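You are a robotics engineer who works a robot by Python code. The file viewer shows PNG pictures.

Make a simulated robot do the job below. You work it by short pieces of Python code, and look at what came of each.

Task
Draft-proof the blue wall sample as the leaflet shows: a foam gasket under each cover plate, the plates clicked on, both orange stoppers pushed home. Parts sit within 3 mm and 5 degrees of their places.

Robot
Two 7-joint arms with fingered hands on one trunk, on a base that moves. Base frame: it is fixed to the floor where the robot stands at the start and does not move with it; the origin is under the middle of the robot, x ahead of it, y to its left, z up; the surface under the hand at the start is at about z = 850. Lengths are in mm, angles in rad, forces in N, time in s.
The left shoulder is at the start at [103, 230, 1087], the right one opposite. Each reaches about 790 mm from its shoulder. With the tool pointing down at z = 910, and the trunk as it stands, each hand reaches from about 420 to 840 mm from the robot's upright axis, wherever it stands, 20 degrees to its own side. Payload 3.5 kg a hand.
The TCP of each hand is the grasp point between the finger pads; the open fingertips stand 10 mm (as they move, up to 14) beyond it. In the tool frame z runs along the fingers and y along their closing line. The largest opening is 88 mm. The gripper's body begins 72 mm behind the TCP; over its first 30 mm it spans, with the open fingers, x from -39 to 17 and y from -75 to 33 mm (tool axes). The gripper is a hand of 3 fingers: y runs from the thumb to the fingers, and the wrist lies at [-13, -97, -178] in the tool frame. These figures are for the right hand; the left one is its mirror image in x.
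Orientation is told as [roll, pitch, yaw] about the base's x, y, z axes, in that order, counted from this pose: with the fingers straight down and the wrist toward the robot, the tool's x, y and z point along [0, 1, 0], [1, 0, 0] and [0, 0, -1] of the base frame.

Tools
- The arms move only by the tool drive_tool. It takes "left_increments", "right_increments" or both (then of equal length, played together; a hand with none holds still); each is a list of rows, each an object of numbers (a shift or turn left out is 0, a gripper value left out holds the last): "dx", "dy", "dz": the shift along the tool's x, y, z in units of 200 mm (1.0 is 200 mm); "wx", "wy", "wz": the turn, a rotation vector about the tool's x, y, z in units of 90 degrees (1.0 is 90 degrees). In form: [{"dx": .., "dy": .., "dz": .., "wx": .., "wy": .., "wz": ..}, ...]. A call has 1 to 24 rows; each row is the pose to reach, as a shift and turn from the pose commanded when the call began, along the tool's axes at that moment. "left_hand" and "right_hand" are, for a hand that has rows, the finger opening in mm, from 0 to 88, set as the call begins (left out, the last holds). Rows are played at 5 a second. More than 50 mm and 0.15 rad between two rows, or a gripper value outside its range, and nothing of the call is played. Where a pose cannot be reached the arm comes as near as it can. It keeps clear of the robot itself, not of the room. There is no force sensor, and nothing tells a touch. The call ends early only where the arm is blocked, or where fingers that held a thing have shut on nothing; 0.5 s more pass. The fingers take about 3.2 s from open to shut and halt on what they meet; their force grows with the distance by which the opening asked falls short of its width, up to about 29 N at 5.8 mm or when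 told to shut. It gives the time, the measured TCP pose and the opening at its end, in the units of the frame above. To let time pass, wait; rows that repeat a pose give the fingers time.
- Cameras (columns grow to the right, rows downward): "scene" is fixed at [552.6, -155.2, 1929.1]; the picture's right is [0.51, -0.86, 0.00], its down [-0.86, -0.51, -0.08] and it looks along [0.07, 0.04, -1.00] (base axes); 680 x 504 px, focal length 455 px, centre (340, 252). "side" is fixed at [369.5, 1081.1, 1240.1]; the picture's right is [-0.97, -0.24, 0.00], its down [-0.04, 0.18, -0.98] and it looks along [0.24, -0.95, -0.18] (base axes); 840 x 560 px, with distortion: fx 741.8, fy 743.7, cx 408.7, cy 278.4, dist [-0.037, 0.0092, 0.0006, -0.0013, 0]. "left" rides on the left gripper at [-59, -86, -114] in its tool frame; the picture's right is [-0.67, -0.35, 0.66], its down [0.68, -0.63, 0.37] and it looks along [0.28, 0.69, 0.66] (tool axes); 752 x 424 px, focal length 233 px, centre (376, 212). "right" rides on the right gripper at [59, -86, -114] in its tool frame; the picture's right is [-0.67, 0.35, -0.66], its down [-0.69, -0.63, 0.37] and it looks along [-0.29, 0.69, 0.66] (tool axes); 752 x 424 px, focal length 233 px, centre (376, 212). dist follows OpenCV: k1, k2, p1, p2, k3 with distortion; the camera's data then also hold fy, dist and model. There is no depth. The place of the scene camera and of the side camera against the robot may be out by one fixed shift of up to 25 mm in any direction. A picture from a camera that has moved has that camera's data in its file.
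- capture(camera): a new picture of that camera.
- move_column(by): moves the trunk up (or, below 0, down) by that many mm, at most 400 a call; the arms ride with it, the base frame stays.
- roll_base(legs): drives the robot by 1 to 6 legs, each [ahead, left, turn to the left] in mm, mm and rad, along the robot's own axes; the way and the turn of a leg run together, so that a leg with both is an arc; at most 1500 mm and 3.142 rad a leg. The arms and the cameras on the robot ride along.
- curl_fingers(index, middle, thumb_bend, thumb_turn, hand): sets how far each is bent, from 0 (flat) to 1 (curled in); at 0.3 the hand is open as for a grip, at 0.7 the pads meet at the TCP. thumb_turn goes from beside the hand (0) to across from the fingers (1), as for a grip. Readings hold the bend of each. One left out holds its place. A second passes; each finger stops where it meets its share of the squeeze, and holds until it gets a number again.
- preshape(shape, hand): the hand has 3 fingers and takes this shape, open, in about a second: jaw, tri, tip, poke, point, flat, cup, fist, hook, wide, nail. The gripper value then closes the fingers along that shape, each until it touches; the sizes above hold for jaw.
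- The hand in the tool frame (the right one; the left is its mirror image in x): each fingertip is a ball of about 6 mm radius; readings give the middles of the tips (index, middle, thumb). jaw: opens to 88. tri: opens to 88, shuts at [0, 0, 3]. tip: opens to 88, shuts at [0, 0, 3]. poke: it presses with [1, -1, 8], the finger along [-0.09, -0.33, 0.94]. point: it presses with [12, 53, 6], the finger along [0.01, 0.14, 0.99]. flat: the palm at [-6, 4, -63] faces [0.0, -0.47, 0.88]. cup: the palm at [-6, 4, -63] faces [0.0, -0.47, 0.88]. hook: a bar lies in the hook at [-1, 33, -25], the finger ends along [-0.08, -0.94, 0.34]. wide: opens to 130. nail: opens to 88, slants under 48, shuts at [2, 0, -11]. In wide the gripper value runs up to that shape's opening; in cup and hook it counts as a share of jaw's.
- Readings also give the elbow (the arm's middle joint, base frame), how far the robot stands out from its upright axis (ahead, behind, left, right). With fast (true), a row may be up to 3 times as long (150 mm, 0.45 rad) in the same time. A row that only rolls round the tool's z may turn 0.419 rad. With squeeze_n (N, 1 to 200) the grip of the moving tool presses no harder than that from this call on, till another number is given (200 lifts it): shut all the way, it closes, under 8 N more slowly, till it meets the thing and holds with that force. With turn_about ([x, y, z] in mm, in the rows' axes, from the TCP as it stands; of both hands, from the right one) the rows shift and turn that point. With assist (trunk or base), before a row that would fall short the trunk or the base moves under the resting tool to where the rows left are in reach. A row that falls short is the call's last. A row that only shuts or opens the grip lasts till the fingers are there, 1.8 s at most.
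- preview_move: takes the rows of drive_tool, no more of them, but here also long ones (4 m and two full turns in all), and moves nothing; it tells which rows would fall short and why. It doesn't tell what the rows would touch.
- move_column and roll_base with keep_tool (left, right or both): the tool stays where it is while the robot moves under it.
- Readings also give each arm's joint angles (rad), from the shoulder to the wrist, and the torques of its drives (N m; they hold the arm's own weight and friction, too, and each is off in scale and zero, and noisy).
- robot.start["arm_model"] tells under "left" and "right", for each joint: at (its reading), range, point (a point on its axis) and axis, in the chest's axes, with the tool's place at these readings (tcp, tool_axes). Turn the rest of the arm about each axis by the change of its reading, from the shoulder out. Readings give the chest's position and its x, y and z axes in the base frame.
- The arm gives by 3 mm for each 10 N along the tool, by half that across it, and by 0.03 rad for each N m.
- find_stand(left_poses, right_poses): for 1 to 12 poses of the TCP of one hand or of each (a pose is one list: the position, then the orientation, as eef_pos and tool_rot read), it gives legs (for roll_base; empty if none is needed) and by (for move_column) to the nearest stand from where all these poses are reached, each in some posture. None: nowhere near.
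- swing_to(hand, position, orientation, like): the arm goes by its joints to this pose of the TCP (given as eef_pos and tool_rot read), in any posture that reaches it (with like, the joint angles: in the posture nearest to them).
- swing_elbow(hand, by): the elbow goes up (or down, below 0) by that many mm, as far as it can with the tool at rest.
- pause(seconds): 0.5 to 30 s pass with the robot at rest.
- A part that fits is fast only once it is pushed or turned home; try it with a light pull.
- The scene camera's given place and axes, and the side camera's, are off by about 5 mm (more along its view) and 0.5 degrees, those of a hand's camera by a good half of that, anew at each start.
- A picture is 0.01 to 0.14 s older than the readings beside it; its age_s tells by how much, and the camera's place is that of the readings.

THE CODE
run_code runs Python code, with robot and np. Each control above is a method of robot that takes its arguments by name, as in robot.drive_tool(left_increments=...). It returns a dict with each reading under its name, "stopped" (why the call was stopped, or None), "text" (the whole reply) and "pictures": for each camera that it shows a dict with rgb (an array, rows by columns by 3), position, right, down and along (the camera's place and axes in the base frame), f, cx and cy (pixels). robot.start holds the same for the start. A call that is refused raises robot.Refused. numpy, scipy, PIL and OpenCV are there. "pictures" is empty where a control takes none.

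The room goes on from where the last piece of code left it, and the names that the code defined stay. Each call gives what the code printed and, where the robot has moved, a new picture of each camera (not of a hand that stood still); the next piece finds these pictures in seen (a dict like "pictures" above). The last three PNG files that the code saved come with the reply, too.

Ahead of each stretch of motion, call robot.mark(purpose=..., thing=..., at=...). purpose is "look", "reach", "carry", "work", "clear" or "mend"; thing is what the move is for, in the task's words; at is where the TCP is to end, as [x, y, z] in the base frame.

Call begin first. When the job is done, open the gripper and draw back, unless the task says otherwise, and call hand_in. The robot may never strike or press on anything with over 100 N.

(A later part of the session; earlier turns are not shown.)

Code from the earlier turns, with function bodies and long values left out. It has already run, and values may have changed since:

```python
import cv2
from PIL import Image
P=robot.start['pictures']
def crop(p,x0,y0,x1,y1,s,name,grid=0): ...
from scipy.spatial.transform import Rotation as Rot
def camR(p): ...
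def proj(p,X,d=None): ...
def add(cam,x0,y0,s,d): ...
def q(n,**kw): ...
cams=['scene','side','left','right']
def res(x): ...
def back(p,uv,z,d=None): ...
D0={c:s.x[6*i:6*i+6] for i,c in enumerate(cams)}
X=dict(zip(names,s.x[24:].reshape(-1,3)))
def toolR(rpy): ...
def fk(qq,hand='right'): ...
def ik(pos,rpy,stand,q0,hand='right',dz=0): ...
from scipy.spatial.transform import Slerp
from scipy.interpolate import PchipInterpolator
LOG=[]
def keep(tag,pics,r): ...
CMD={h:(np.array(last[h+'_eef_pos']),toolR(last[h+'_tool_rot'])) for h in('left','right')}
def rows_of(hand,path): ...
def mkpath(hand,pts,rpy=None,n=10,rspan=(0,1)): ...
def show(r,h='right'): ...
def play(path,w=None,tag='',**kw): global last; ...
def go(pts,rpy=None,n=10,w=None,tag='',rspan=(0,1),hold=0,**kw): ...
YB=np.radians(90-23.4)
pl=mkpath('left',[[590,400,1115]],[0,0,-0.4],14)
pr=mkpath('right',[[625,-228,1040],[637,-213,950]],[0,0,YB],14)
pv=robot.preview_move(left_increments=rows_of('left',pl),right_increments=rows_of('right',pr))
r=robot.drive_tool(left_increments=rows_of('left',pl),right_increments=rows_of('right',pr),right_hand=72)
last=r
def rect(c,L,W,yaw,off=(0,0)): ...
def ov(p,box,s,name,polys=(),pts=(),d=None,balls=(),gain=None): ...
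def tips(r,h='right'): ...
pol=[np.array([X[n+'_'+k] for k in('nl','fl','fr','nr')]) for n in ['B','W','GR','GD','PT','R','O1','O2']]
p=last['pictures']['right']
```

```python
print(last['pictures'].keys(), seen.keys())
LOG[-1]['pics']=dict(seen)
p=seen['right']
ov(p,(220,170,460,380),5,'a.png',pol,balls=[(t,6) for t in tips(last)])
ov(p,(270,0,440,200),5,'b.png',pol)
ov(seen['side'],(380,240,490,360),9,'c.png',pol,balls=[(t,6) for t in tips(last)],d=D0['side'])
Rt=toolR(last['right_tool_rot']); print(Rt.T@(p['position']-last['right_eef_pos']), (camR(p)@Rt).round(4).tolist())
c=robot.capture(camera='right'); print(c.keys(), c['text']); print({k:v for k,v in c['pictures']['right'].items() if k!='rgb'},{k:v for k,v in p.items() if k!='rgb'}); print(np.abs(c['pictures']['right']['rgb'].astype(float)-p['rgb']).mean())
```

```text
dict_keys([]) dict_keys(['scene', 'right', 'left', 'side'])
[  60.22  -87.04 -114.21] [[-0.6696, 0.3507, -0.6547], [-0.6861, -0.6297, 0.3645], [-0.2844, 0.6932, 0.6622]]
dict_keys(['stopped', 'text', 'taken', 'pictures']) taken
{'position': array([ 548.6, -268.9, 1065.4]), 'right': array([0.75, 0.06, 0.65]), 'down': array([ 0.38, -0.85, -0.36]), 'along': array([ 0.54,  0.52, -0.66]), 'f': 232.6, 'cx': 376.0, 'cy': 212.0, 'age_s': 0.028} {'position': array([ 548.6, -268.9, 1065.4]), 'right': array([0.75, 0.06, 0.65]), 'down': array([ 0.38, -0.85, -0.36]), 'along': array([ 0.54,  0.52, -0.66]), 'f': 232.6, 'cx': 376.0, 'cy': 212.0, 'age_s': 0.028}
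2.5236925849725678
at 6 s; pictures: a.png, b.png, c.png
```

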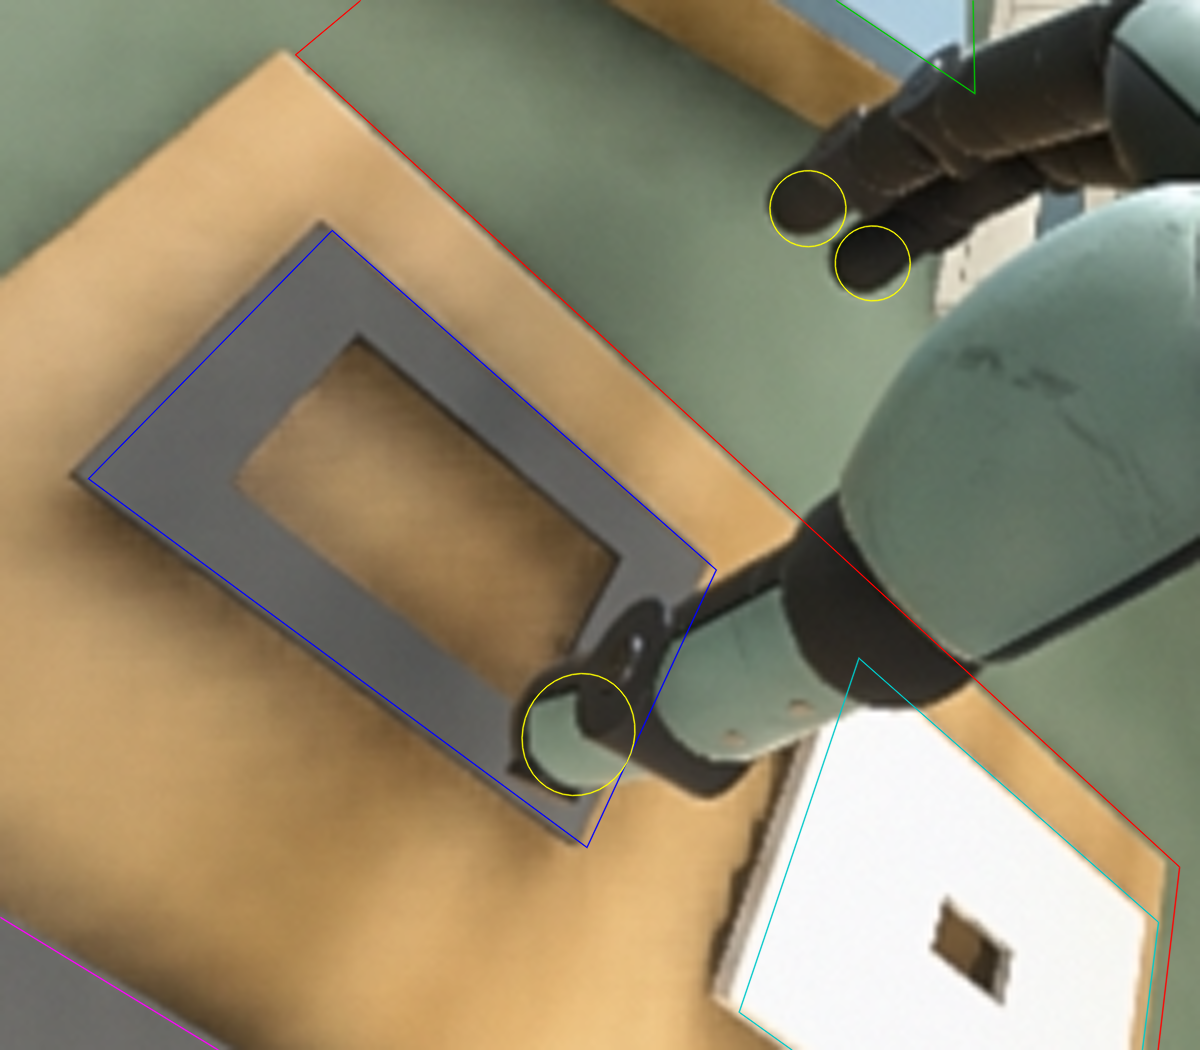

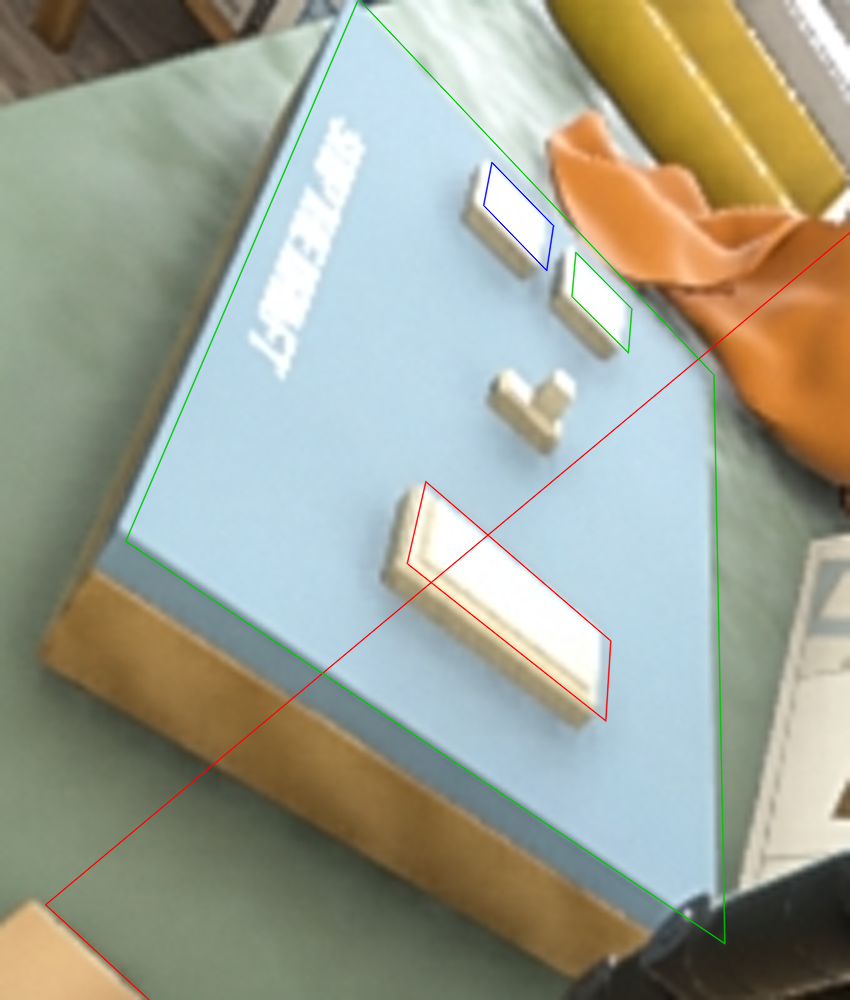

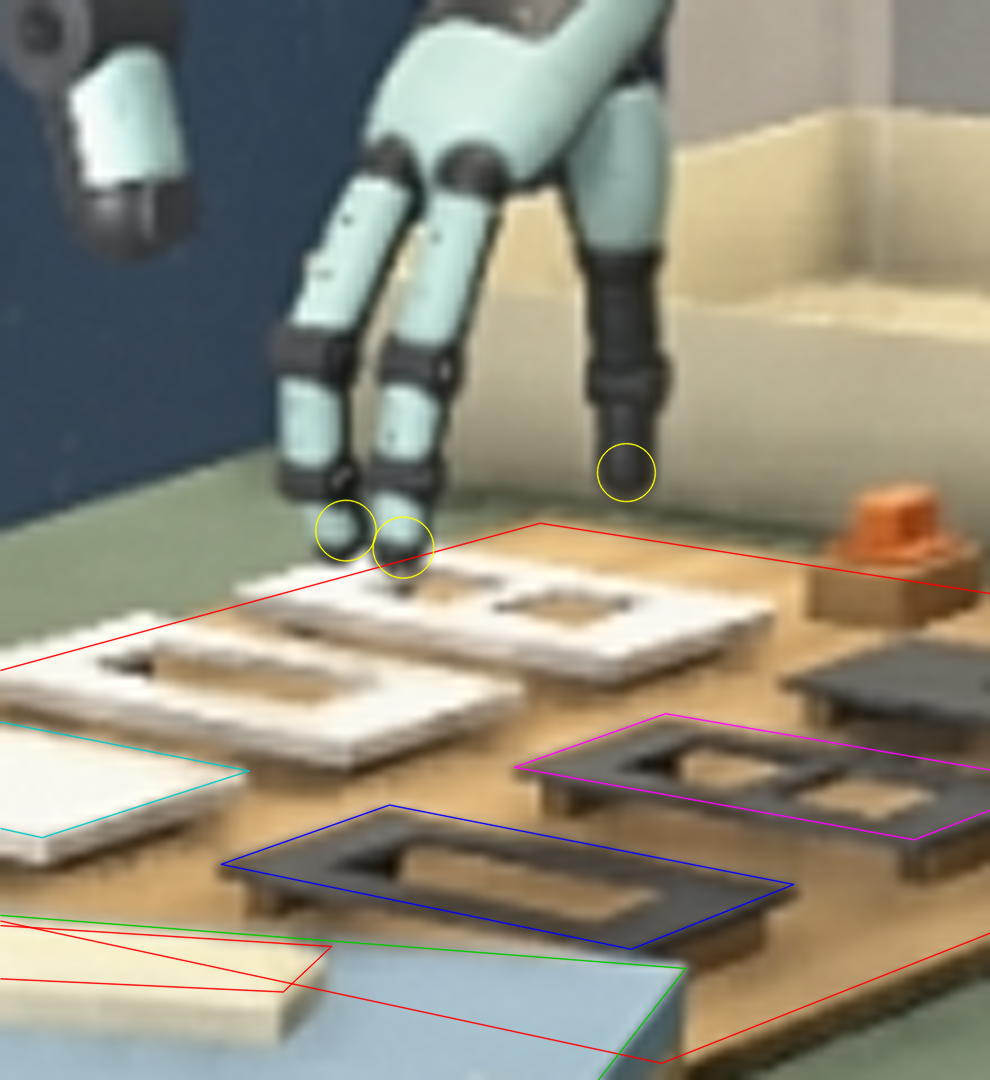

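```python
from scipy.ndimage import map_coordinates, gaussian_filter1d
def avgpic(cam,n=4):
    ps=[robot.capture(camera=cam)['pictures'][cam] for _ in range(n)]; p=dict(ps[-1]); p['rgb']=np.mean([a['rgb'] for a in ps],0).round().astype(np.uint8); return p
def handmask(p,r,h='right'):
    m=np.zeros(p['rgb'].shape[:2],np.uint8); fl=(lambda a:np.array(a)) if h=='right' else (lambda a:np.array([752,0])+np.array(a)*[-1,1])
    cv2.fillPoly(m,[fl([(372,280),(395,232),(440,200),(436,162),(480,160),(585,222),(640,185),(752,162),(752,424),(535,424),(530,335),(476,282),(420,308),(390,316)]).astype(np.int32)],1)
    u=proj(p,tips(r,h))
    for t,b,wd in[(u[0],(445,183),30),(u[1],(445,197),28),(u[2],(398,290),44)]:
        cv2.line(m,tuple(int(a) for a in t),tuple(int(a) for a in fl(b)),1,wd)
    return m
def boxedges(c,t,cam,hole=False,bottom=True,topall=False,wt=1):
    E=[]; cen=c.mean(0); up=np.cross(c[3]-c[0],c[1]-c[0]); up/=np.linalg.norm(up)
    for i in range(4):
        a,b=c[i],c[(i+1)%4]; n=(a+b)/2-cen
        if hole: n=-n
        vis=n@(cam-(a+b)/2)>0
        E.append((a,b,wt if(not vis or topall) else 0)); E.append((a-t*up,b-t*up,0.6*wt if(vis and bottom) else 0))
    return E
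M=dict(Bx=650,By=-371,Bz=858,Ba=-23.4,BL=310,BW=400,Wx=665,Wy=84.7,Wz=897,Wa=-1.1,WL=180,WW=300,sp=95,dx=0,bh=9,oL=28,oW=33.5,oS=19.5,rL=66.5,rW=33,tL=24,tW=10,
 Gz=870.5,GL=102.5,GW=58,Gt=3,Gc=2,Pz=871,PL=113,PW=70,Pt=5,Pc=0.7)
for n in['GR','GD','GT','PT','PR','PD']:
    c=np.mean([X[n+'_'+k] for k in('nl','fl','fr','nr')],0); M[n+'x'],M[n+'y'],M[n+'a']=c[0],c[1],-23.4
def holes(kind,m,cl):
    if kind=='R': return[(m['rL']+2*cl,m['rW']+2*cl,0)]
    if kind=='T': return[(m['tL']+2*cl,m['tW']+2*cl,0)]
    return[(m['oL']+2*cl,m['oW']+2*cl,m['oS']),(m['oL']+2*cl,m['oW']+2*cl,-m['oS'])]
def partpolys(n,m,pose=None):
    g=n[0]
    if pose is None: pose=[m[n+'x'],m[n+'y'],m[g+'z'],m[n+'a'],0,0]
    R=Rot.from_euler('xyz',[pose[4],pose[5],pose[3]],degrees=True).as_matrix()
    out=[rect([0,0,0],m[g+'L'],m[g+'W'],0)]+[rect([0,0,0],L,W,0,(o,0)) for L,W,o in holes(n[1],m,m[g+'c'])]
    return[o@R.T+pose[:3] for o in out]
def partedges(n,m,cam,pose=None):
    po=partpolys(n,m,pose); E=boxedges(po[0],m[n[0]+'t'],cam,bottom=(n[0]=='G'))
    for h in po[1:]: E+=boxedges(h,m[n[0]+'t'],cam,hole=True,bottom=False)
    return E
SIDE=dict(D=1,T=0,R=-1)
def devc(kind,m): 
    a=np.radians(m['Wa']); return rect([m['Wx'],m['Wy'],m['Wz']],0,0,a,(m['dx'],SIDE[kind]*m['sp']))[0]
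def devpolys(kind,m): return[rect(devc(kind,m)+[0,0,m['bh']],L,W,np.radians(m['Wa']),(o,0)) for L,W,o in holes(kind,m,0)]
def wallpoly(m): return rect([m['Wx'],m['Wy'],m['Wz']],m['WL'],m['WW'],np.radians(m['Wa']))
def boardpoly(m): return rect([m['Bx'],m['By'],m['Bz']],m['BL'],m['BW'],np.radians(m['Ba']))
def edges(items,m,cam):
    E=[]
    for it in items:
        if it=='B': E+=boxedges(boardpoly(m),6,cam,bottom=False,wt=.7)
        elif it=='W': E+=boxedges(wallpoly(m),12,cam,bottom=False,topall=True)
        elif it[0]=='d':
            for po in devpolys(it[1],m): E+=boxedges(po,m['bh'],cam,wt=.7 if it[1]=='D' else .4)
        else: E+=partedges(it,m,cam)
    return E
def measure(p,E,d,mask=None,rng=3.,step=3.,thr=8):
    im=p['rgb'].astype(float); H,Wd=im.shape[:2]; out=[]; ss=np.arange(-rng-1.5,rng+1.51,.25)
    for i,(a,b,w) in enumerate(E):
        if w<=0: continue
        t=np.linspace(0,1,400); Xs=a+t[:,None]*(b-a); ok=(Xs-p['position'])@p['along']>25
        if ok.sum()<5: continue
        t=t[ok]; u=proj(p,Xs[ok],d); sl=np.r_[0,np.cumsum(np.linalg.norm(np.diff(u,axis=0),axis=1))]
        if sl[-1]<5: continue
        ts=np.interp(np.arange(2,min(sl[-1],5000)-1.9,step),sl,t); Xs=a+ts[:,None]*(b-a); u=proj(p,Xs,d); tg=proj(p,Xs+(b-a)*1e-3,d)-u; tg/=np.linalg.norm(tg,axis=1)[:,None]; nn=np.c_[-tg[:,1],tg[:,0]]
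        ok=(u[:,0]>6)&(u[:,0]<Wd-6)&(u[:,1]>6)&(u[:,1]<H-6)
        if mask is not None: ok[ok]&=mask[u[ok,1].astype(int),u[ok,0].astype(int)]==0
        if not ok.any(): continue
        ts,u,nn,tg=ts[ok],u[ok],nn[ok],tg[ok]
        G=u[:,None,None,:]+nn[:,None,None,:]*ss[None,:,None,None]+tg[:,None,None,:]*np.array([-1,0,1.])[None,None,:,None]-0.5
        pr=np.stack([map_coordinates(im[...,c],[G[...,1],G[...,0]],order=1).mean(2) for c in range(3)],-1)
        g=np.linalg.norm(gaussian_filter1d(pr,2.0,axis=1,order=1),axis=2)*4
        k=g[:,6:-6].argmax(1)+6; j=np.arange(len(k)); g0,g1,g2=g[j,k-1],g[j,k],g[j,k+1]
        good=(g1>thr)&(g1>=g0)&(g1>=g2); off=ss[k]+.25*.5*(g0-g2)/np.minimum(g0-2*g1+g2,-1e-9)
        ww=w*min(1,np.sqrt(12/max(good.sum(),1)))
        for jj in j[good]: out.append((i,ts[jj],*(u[jj]+nn[jj]*off[jj]),*nn[jj],ww))
    return np.array(out).reshape(-1,7)
def eres(p,E,d,ms):
    A=np.array([e[0] for e in E]); B=np.array([e[1] for e in E]); i=ms[:,0].astype(int)
    u=proj(p,A[i]+ms[:,1:2]*(B[i]-A[i]),d); return ((u-ms[:,2:4])*ms[:,4:6]).sum(1)*ms[:,6]/0.35
ALL=['B','W','dD','dT','dR','GR','GD','GT','PT','PR','PD']
V=[dict(cam='scene',p=P['scene'],items=ALL,mask=None),dict(cam='side',p=P['side'],items=[i for i in ALL if i!='B'],mask=None)]
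for pics,r in[(P,robot.start),(LOG[0]['pics'],LOG[0]['r']),(LOG[1]['pics'],LOG[1]['r'])]:
    for h in('right','left'): V.append(dict(cam=h,p=pics[h],items=ALL,mask=handmask(pics[h],r,h)))
for v in V: v['e']=np.zeros(6)
D={c:D0[c].copy() for c in cams}
SC=np.array([1,1,1,.002,.002,.002])
def bundle(rngs=(4,2.5,1.5),extra=None,free=None):
    global M
    keys=list(M) if free is None else free; M0=dict(M)
    for rng in rngs:
        for v in V: v['ms']=measure(v['p'],edges(v['items'],M,v['p']['position']),D[v['cam']]+v['e'],v['mask'],rng if v['cam'] in('left','right') else min(rng,1.5))
        def un(x):
            m=dict(M); m.update(zip(keys,x[:len(keys)])); y=x[len(keys):].reshape(-1,6)*SC; return m,dict(zip(cams,y[:4])),y[4:]
        def f(x):
            m,d,e=un(x); r=[]
            for v,ee in zip(V,e):
                rr=eres(v['p'],edges(v['items'],m,v['p']['position']),d[v['cam']]+ee,v['ms']); r.append(np.sign(rr)*np.sqrt(np.log1p(rr*rr)))
                r.append(ee/np.array([.4,.4,.4,.001,.001,.001]))
            for c in cams: r.append(d[c]/(np.array([14]*3+[.008]*3) if c in('scene','side') else np.array([2]*3+[.004]*3)))
            r.append(np.array([(m[k]-M0[k])/5 for k in keys]))
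            if extra: r.append(extra(m,d))
            return np.concatenate(r)
        x=np.r_[[M[k] for k in keys],np.concatenate([D[c]/SC for c in cams]+[v['e']/SC for v in V])]
        for it in range(3):
            r0=f(x); J=np.array([(f(x+1e-3*np.eye(len(x))[i])-r0)/1e-3 for i in range(len(x))]).T if it==0 else J
            dx=np.linalg.lstsq(J,-r0,rcond=None)[0]; al=min([1,.6,.3],key=lambda a:(f(x+a*dx)**2).sum()); x=x+al*dx
        m,d,e=un(x); M=m; D.update(d)
        for v,ee in zip(V,e): v['e']=ee
        print('rng',rng,'rms',np.sqrt(np.mean(f(x)**2)).round(3),len(r0))
    sd=np.sqrt(np.diag(np.linalg.inv(J.T@J)))
    print({k:(round(float(M[k]),2),round(float(s_),2)) for k,s_ in zip(keys,sd)})
    for i,c in enumerate(cams): print(c,D[c][:3],np.degrees(D[c][3:]),sd[len(keys)+6*i:][:3])
    for v in V: print(v['cam'],v['e'][:3],np.degrees(v['e'][3:]),len(v['ms']))
import time; t0=time.time(); bundle(); print(time.time()-t0)
def allpolys(m,items):
    o=[]
    for it in items:
        o+= [wallpoly(m)] if it=='W' else [] if it=='B' else devpolys(it[1],m) if it[0]=='d' else partpolys(it,m)
    return o
v=V[6]; ov(v['p'],(220,170,460,380),5,'a.png',allpolys(M,['GR','PT','W']),v['ms'][:,2:4],D['right']+v['e'],balls=[(t,6) for t in tips(last)])
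ov(v['p'],(270,0,440,200),5,'b.png',allpolys(M,['W','dD','dT','dR']),v['ms'][:,2:4],D['right']+v['e'])
```

```text
rng 4 rms 0.528 4186
rng 2.5 rms 0.442 4206
rng 1.5 rms 0.4 4189
{'Bx': (649.1, 0.65), 'By': (-371.19, 0.67), 'Bz': (858.23, 1.34), 'Ba': (-23.27, 0.09), 'BL': (309.86, 0.65), 'BW': (400.21, 0.69), 'Wx': (662.45, 0.61), 'Wy': (85.33, 0.56), 'Wz': (897.24, 1.28), 'Wa': (-1.03, 0.08), 'WL': (180.17, 0.28), 'WW': (300.33, 0.43), 'sp': (95.36, 0.16), 'dx': (0.98, 0.16), 'bh': (9.4, 0.18), 'oL': (25.51, 0.26), 'oW': (31.07, 0.25), 'oS': (19.58, 0.05), 'rL': (63.45, 0.31), 'rW': (31.01, 0.25), 'tL': (20.61, 0.54), 'tW': (8.91, 0.35), 'Gz': (870.2, 1.29), 'GL': (104.07, 0.19), 'GW': (58.99, 0.12), 'Gt': (0.85, 0.19), 'Gc': (1.59, 0.12), 'Pz': (870.97, 1.3), 'PL': (114.87, 0.55), 'PW': (70.56, 0.2), 'Pt': (5.0, 5.0), 'Pc': (0.63, 0.17), 'GRx': (635.18, 0.53), 'GRy': (-212.67, 0.53), 'GRa': (-23.32, 0.12), 'GDx': (593.8, 0.55), 'GDy': (-309.3, 0.58), 'GDa': (-23.21, 0.1), 'GTx': (552.03, 0.61), 'GTy': (-405.88, 0.66), 'GTa': (-23.31, 0.19), 'PTx': (773.17, 0.7), 'PTy': (-271.96, 0.64), 'PTa': (-23.42, 0.16), 'PRx': (731.9, 0.69), 'PRy': (-368.51, 0.69), 'PRa': (-23.31, 0.16), 'PDx': (690.25, 0.74), 'PDy': (-465.11, 0.78), 'PDa': (-23.26, 0.25)}
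scene [-11.43  -2.4   16.34] [-0.39 -0.1   0.11] [2.48 2.91 1.68]
side [ 9.3  14.71  2.38] [-0.07  0.22  0.26] [1.95 1.69 2.46]
left [-0.36  1.43 -1.28] [-0.01 -0.1   0.15] [1.   0.75 1.  ]
right [-1.02  0.42 -1.16] [ 0.02 -0.2   0.23] [0.91 0.69 0.93]
scene [-0.01 -0.    0.01] [-0.01 -0.    0.  ] 624
side [0.01 0.01 0.  ] [-0.  0.  0.] 400
right [-0.09  0.17 -0.04] [0.03 0.05 0.02] 497
left [0.22 0.25 0.02] [ 0.06 -0.04 -0.04] 512
right [-0.38 -0.02  0.63] [-0.   -0.02  0.02] 626
left [-0.13 -0.46  0.06] [-0.06  0.02  0.  ] 426
right [ 0.43 -0.13 -0.63] [-0.03 -0.05 -0.03] 745
left [-0.11  0.27 -0.14] [0.   0.01 0.05] 237
5.420387029647827
at 6 s; pictures: a.png, b.png
```

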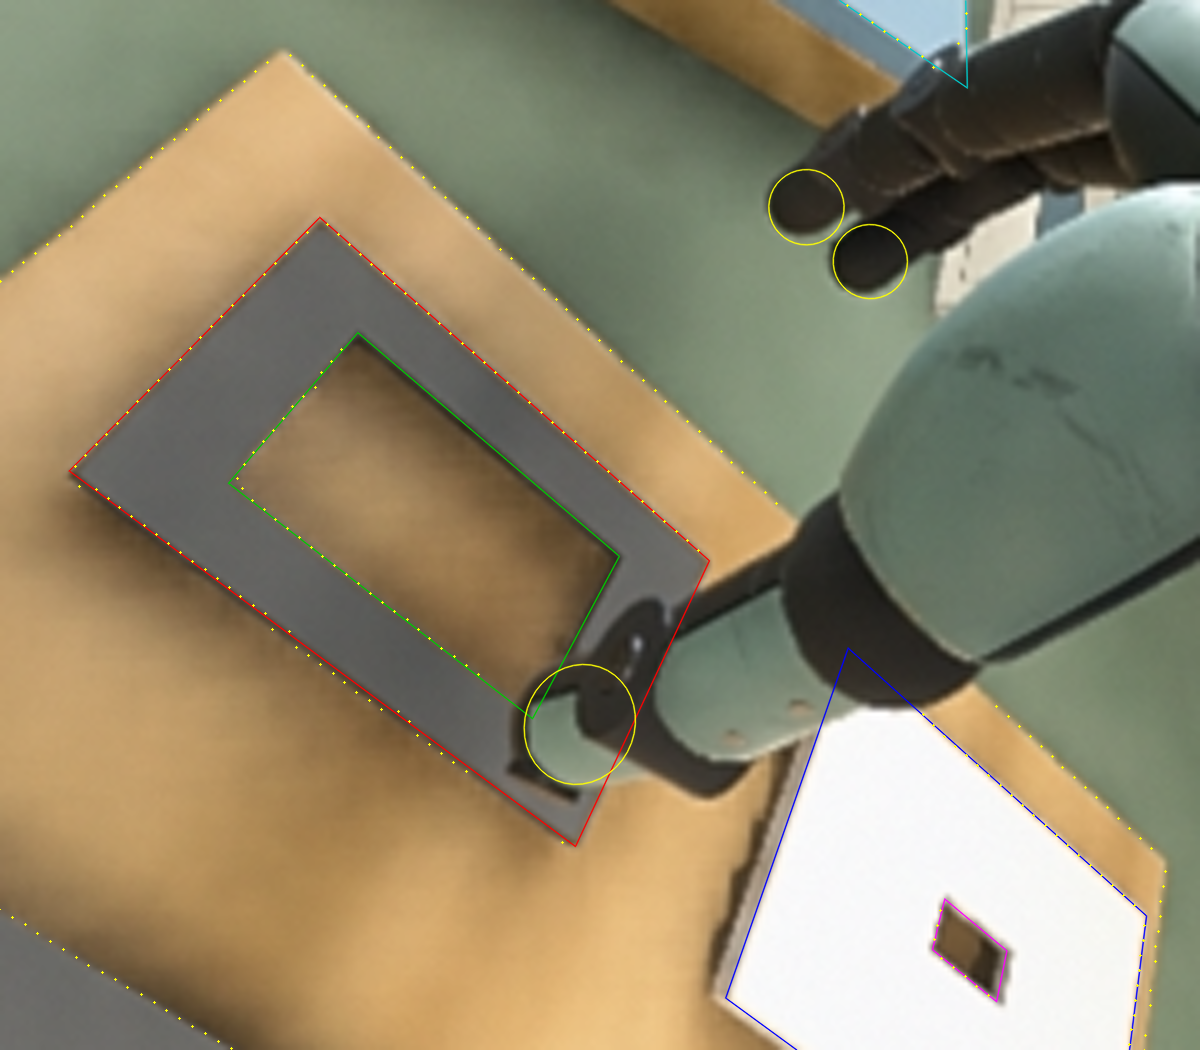

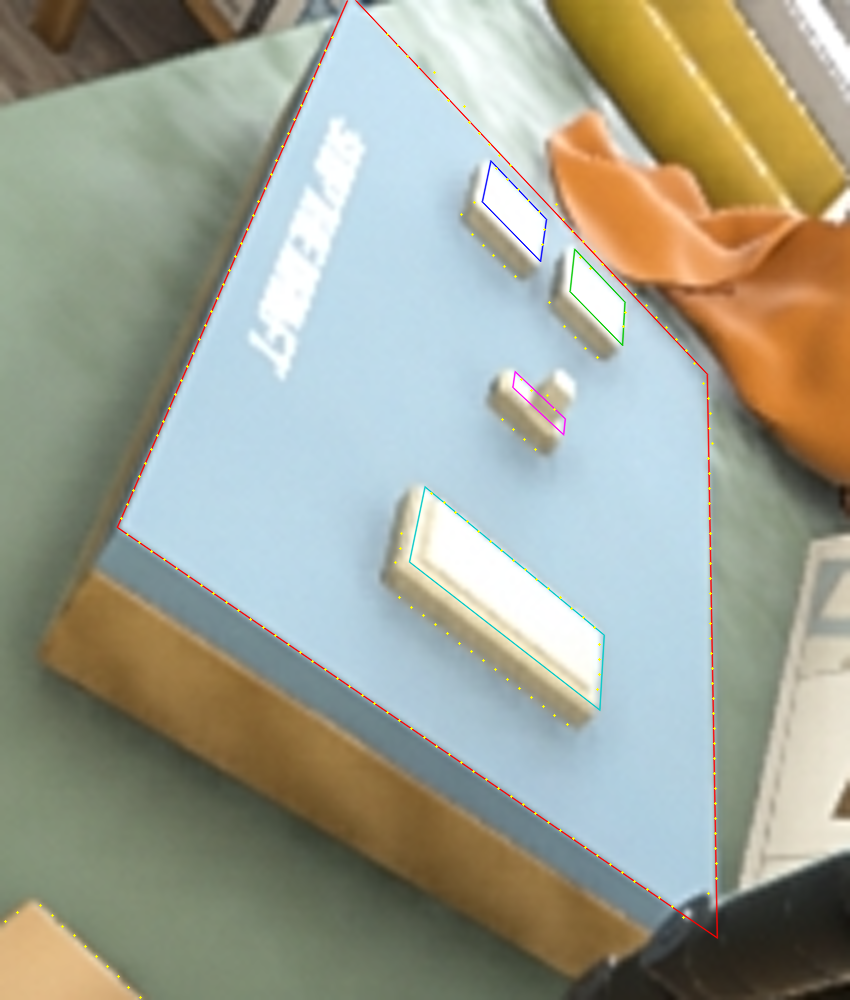

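```python
MOUNT=np.array([59,-86,-114.])
def camtcp(p,r): return p['position']-toolR(r['right_tool_rot'])@MOUNT
YB=np.radians(90-23.3)
tgt=[M['GRx'],M['GRy']+0.4,872.8]
robot.mark(purpose='reach',thing='foam gasket for the rocker switch',at=tgt)
r=go([tgt],[0,0,YB],n=6,tag='atGR')
def snap(tag=None,cams_=('right',)):
    pics={c:avgpic(c,3) for c in cams_}; LOG[-1]['pics'].update(pics)
    if 'right' in pics: print('camTCP',camtcp(pics['right'],last))
    return pics.get('right')
p=snap()
ov(p,(220,130,500,400),4,'a.png',allpolys(M,['GR']),d=D['right'],balls=[(t,6) for t in tips(last)])
```

```text
t 7.5 stop None pos [633.8, -213.5, 876.1] cmd [ 635.18 -212.27  872.8 ] rot [0.0, 0.001, 1.164] w 73.9 tips [[5.2, 41.9, 4.4], [-8.7, 42.2, 2.8], [0.3, -43.2, 3.7]]
   q [0.654, 1.583, -0.401, 1.899, 2.295, -1.185, -0.354] tau [8.85, 7.7, 8.91, 0.0, 0.23, 0.2, -0.05] elbow [351.9, -446.3, 1065.1] chest [174.4, 68.7, 1065.5]
camTCP [ 633.97 -213.27  876.81]
at 7 s; pictures: scene, right, side, a.png
```

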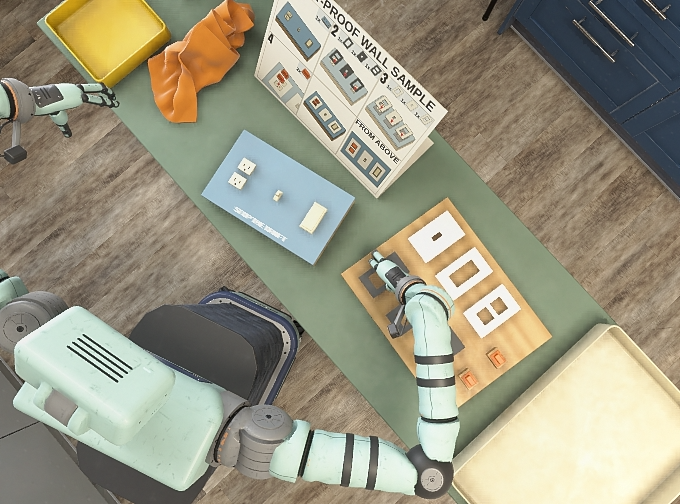

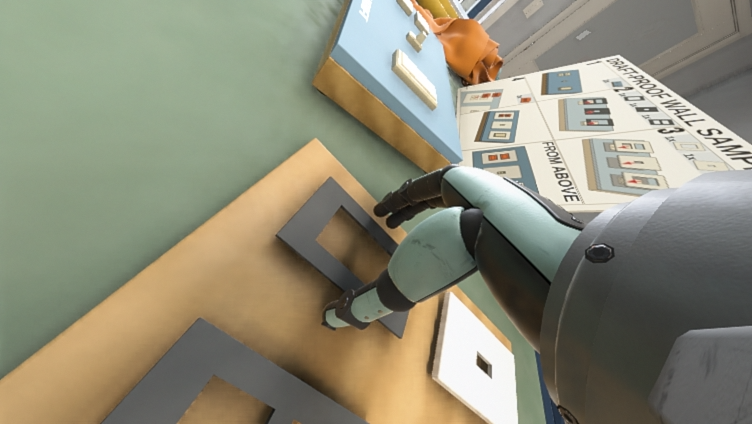

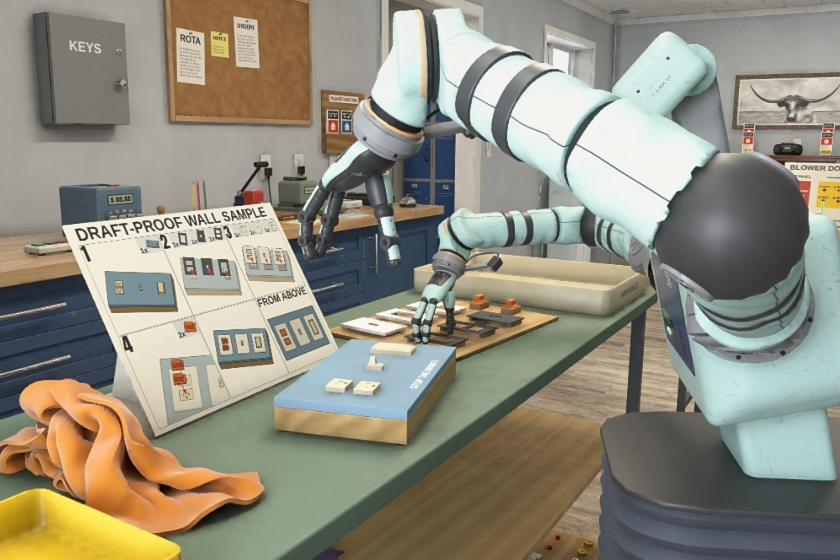

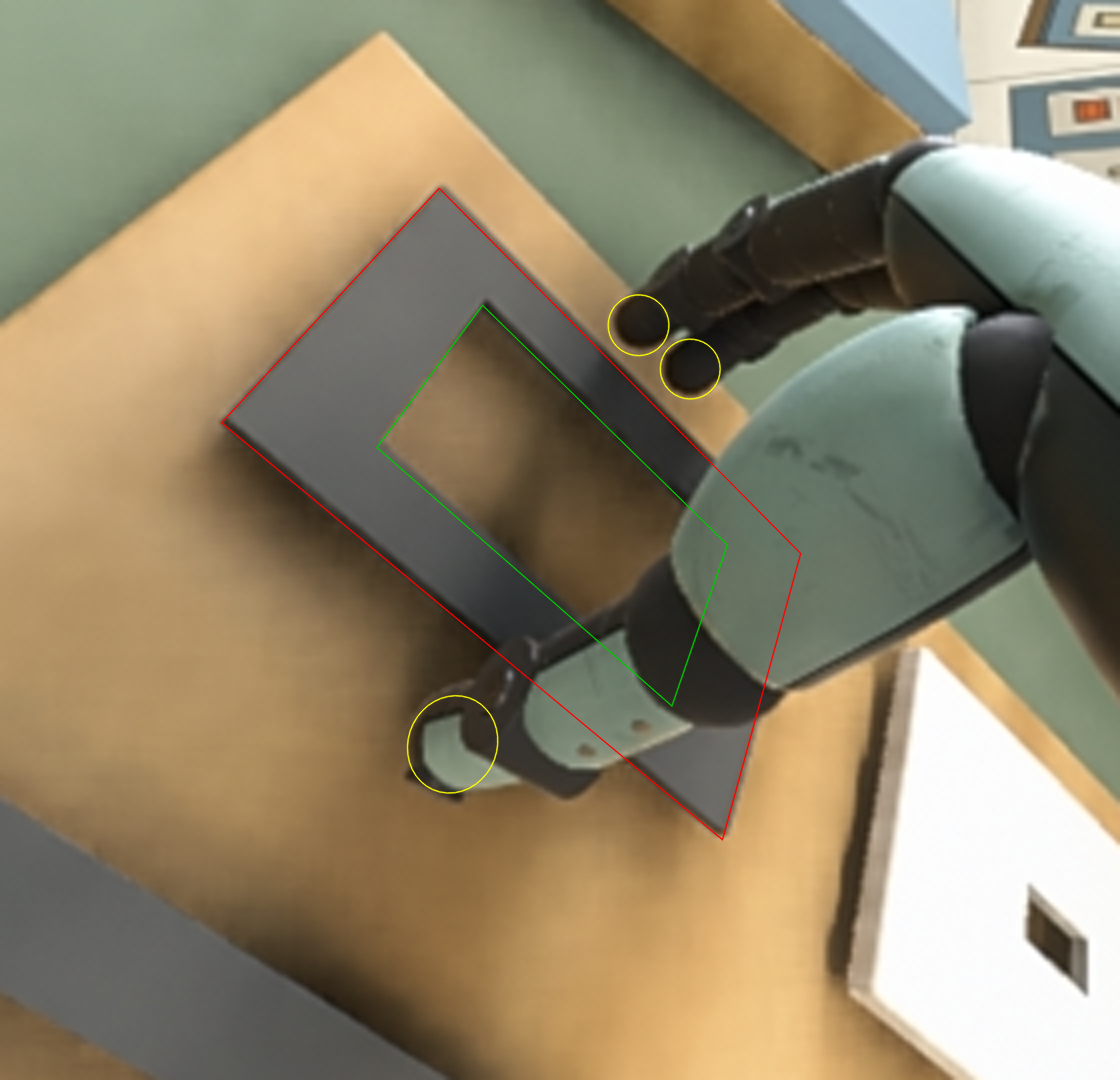

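```python
def addview(p,r,items,cam='right'):
    V.append(dict(cam=cam,p=p,items=list(items),mask=handmask(p,r,cam) if cam in('left','right') else None,e=np.zeros(6)))
addview(p,last,ALL)
Rt=toolR(LOG[1]['r']['right_tool_rot']); A=camR(LOG[1]['pics']['right'])@Rt
As=[camR(l['pics']['right'])@toolR(l['r']['right_tool_rot']) for l in LOG]+[camR(P['right'])@toolR(robot.start['right_tool_rot'])]
A=Rot.from_matrix(As).mean().as_matrix(); print([np.degrees(Rot.from_matrix(a@A.T).as_rotvec()) for a in As])
TC=dict(position=MOUNT,right=A[0],down=A[1],along=A[2],f=232.6,cx=376.,cy=212.)
tt=np.array([[5.2, 41.9, 4.4], [-8.7, 42.2, 2.8], [0.3, -43.2, 3.7]]); tu=np.array([[380.8,210.5],[393.8,221.8],[334.5,317.3]])
def extra(m,d): return ((proj(TC,tt,d['right'])-tu)/np.array([[.8],[.8],[1.5]])).ravel()
print(proj(TC,tt,D['right'])-tu)
bundle((2.5,1.5),extra)
```

```text
[array([ 0.  , -0.01,  0.03]), array([0.05, 0.09, 0.04]), array([ 0.05, -0.  , -0.05]), array([-0.1 , -0.08, -0.03])]
[[-0.39  0.5 ]
 [-0.49  0.18]
 [-0.3  -1.77]]
rng 2.5 rms 0.439 4916
rng 1.5 rms 0.396 4897
{'Bx': (648.73, 0.55), 'By': (-370.72, 0.45), 'Bz': (858.37, 0.73), 'Ba': (-23.28, 0.09), 'BL': (309.7, 0.52), 'BW': (399.77, 0.56), 'Wx': (662.22, 0.53), 'Wy': (85.34, 0.48), 'Wz': (897.47, 0.67), 'Wa': (-1.05, 0.08), 'WL': (180.03, 0.23), 'WW': (300.22, 0.37), 'sp': (95.3, 0.15), 'dx': (0.93, 0.15), 'bh': (9.46, 0.15), 'oL': (25.47, 0.24), 'oW': (30.97, 0.24), 'oS': (19.56, 0.05), 'rL': (63.39, 0.27), 'rW': (30.86, 0.24), 'tL': (20.44, 0.51), 'tW': (8.77, 0.33), 'Gz': (870.44, 0.68), 'GL': (104.05, 0.16), 'GW': (58.89, 0.1), 'Gt': (0.53, 0.17), 'Gc': (1.63, 0.11), 'Pz': (870.98, 0.69), 'PL': (114.8, 0.52), 'PW': (70.51, 0.18), 'Pt': (5.0, 5.0), 'Pc': (0.65, 0.16), 'GRx': (634.89, 0.44), 'GRy': (-212.4, 0.36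), 'GRa': (-23.32, 0.11), 'GDx': (593.49, 0.46), 'GDy': (-308.92, 0.38), 'GDa': (-23.2, 0.09), 'GTx': (551.72, 0.53), 'GTy': (-405.31, 0.44), 'GTa': (-23.29, 0.18), 'PTx': (772.82, 0.6), 'PTy': (-271.78, 0.46), 'PTa': (-23.35, 0.14), 'PRx': (731.55, 0.6), 'PRy': (-368.18, 0.47), 'PRa': (-23.3, 0.16), 'PDx': (689.88, 0.66), 'PDy': (-464.64, 0.53), 'PDa': (-23.28, 0.25)}
scene [-11.56  -0.82  17.  ] [-0.47 -0.09  0.09] [2.38 2.82 1.17]
side [ 9.39 13.71  2.23] [-0.03  0.22  0.3 ] [1.91 1.25 2.31]
left [-0.47  1.14 -1.31] [ 0.02 -0.12  0.13] [0.71 0.58 0.72]
right [-1.34  0.48 -1.02] [ 0.01 -0.18  0.21] [0.37 0.37 0.62]
scene [-0.01 -0.    0.01] [-0.01 -0.    0.  ] 624
side [0.01 0.01 0.  ] [-0.  0.  0.] 396
right [-0.14  0.07 -0.02] [0.04 0.05 0.01] 497
left [0.21 0.26 0.08] [ 0.06 -0.04 -0.05] 509
right [-0.38 -0.01  0.53] [ 0.01 -0.02  0.02] 626
left [-0.13 -0.43  0.05] [-0.05  0.02 -0.  ] 424
right [ 0.61 -0.54 -0.75] [-0.02 -0.06 -0.04] 746
left [-0.1   0.22 -0.18] [-0.01  0.01  0.06] 236
right [-0.21  0.53  0.1 ] [-0.02  0.03  0.03] 705
at 7 s; pictures: none, as the robot has not moved
```

```python
r=go([CMD['right'][0]+[1,1,-3.1]],n=1,tag='atGR2')
r=play([CMD['right']],w=0,squeeze_n=7,tag='gripGR')
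p=snap()
ov(p,(220,130,500,400),4,'a.png',allpolys(M,['GR']),d=D['right'],balls=[(t,6) for t in tips(last)])
```

```text
t 8.1 stop None pos [635.8, -212.5, 872.7] cmd [ 636.18 -211.27  869.7 ] rot [0.0, 0.001, 1.164] w 73.9 tips [[5.2, 41.9, 4.4], [-8.7, 42.2, 2.8], [0.3, -43.2, 3.7]]
   q [0.663, 1.571, -0.408, 1.895, 2.283, -1.187, -0.347] tau [9.0, 7.01, 7.91, 0.1, 0.23, 0.21, 0.03] elbow [352.4, -443.2, 1061.0] chest [174.5, 68.7, 1065.5]
t 9.6 stop None pos [635.7, -212.2, 872.2] cmd [ 636.18 -211.27  869.7 ] rot [0.0, 0.001, 1.164] w 55.5 tips [[4.6, 32.2, 4.0], [-8.3, 33.0, 3.2], [0.1, -34.9, 2.9]]
   q [0.663, 1.569, -0.41, 1.895, 2.281, -1.185, -0.347] tau [9.28, 7.42, 8.4, -0.09, 0.28, 0.16, -0.01] elbow [352.4, -443.2, 1061.0] chest [174.4, 68.7, 1065.5]
camTCP [ 634.87 -212.97  874.51]
at 10 s; pictures: scene, right, side, a.png
```

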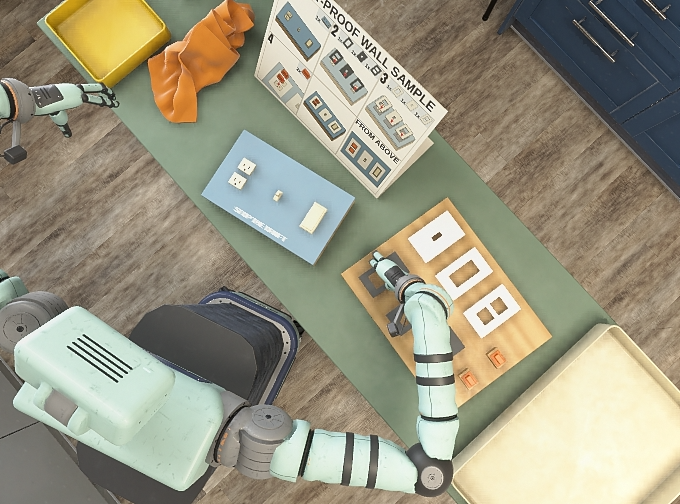

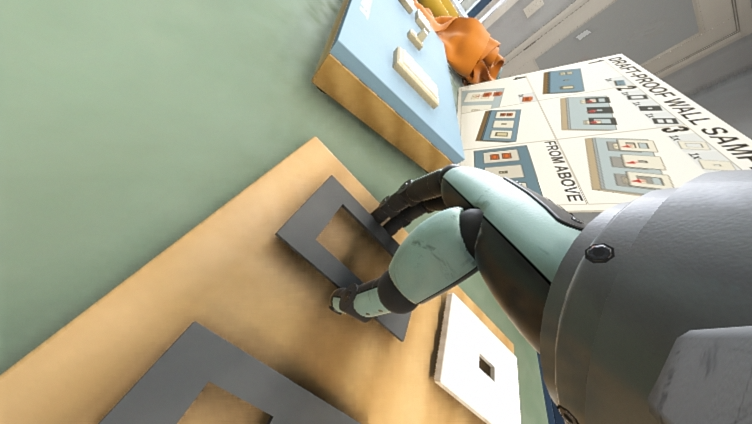

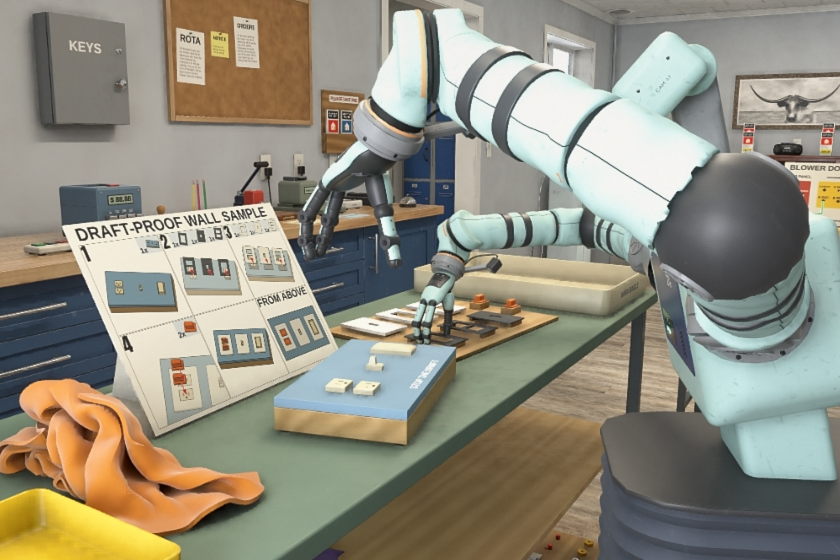

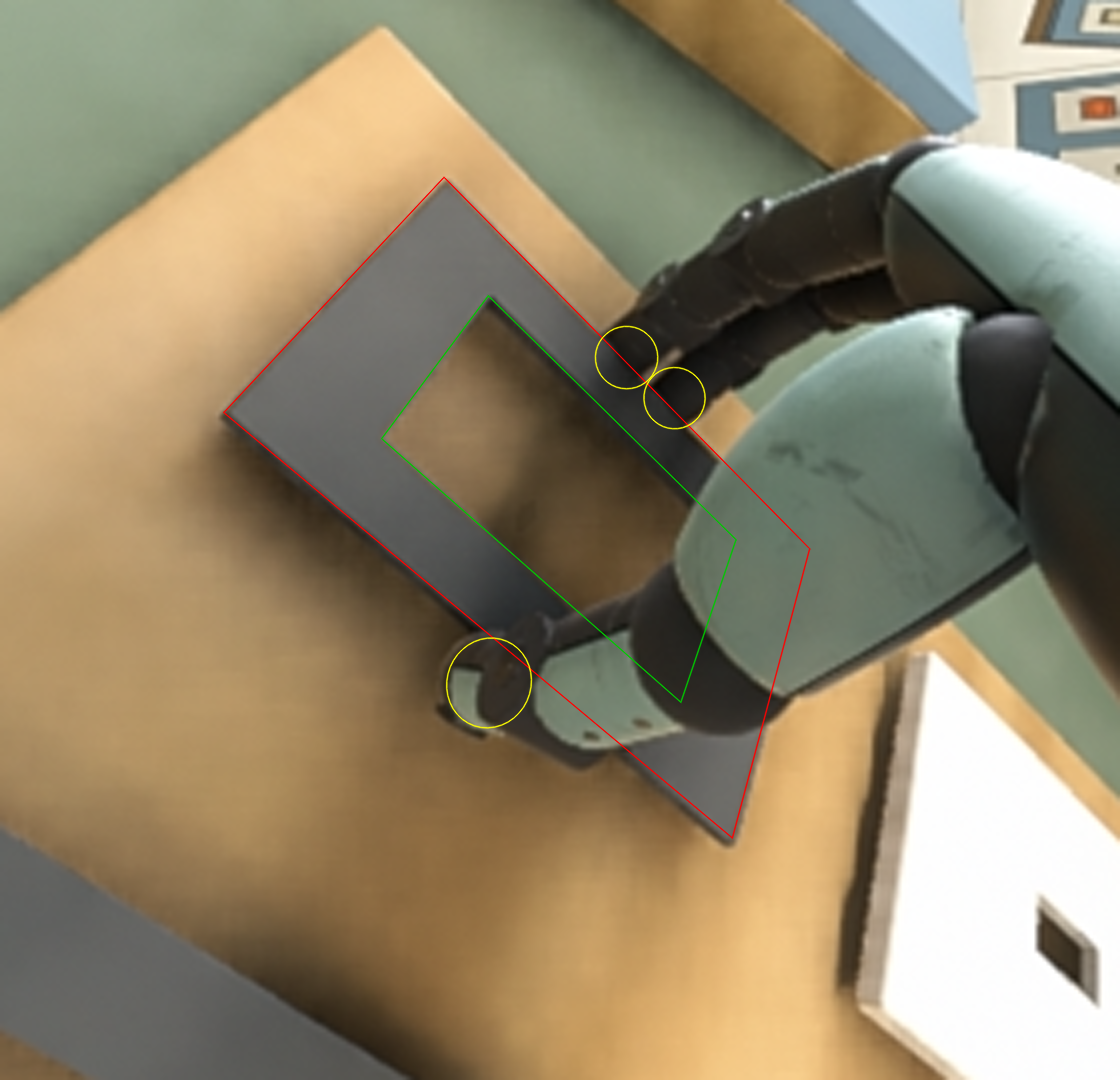

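```python
YW=np.radians(90+M['Wa'])
c=devc('R',M); print(c)
robot.mark(purpose='carry',thing='foam gasket for the rocker switch',at=[float(c[0]),float(c[1]),908])
p0=CMD['right'][0]
r=go([p0+[0,0,18],[643,-165,928],[c[0],c[1]-15,933],[c[0],c[1]+1,924]],[0,0,YW],n=16,rspan=(.15,.9),tag='hoverGR')
p=snap(cams_=('right','left','side'))
ov(p,(220,130,500,400),4,'a.png',allpolys(M,['dR','W']),d=D['right'],balls=[(t,6) for t in tips(last)])
```

```text
[661.41  -9.96 897.47]
t 13.2 stop None pos [661.1, -8.6, 926.2] cmd [661.41  -8.96 924.  ] rot [-0.001, 0.004, 1.548] w 55.4 tips [[4.6, 32.2, 4.0], [-8.3, 33.0, 3.2], [0.1, -34.9, 2.9]]
   q [1.316, 1.019, -0.728, 1.749, 2.222, -1.56, -0.056] tau [15.86, 4.2, 8.34, 0.71, 0.17, 0.2, -0.01] elbow [502.6, -324.0, 1024.5] chest [175.2, 70.4, 1064.3]
camTCP [661.25  -9.23 924.82]
at 13 s; pictures: scene, right, side, a.png
```

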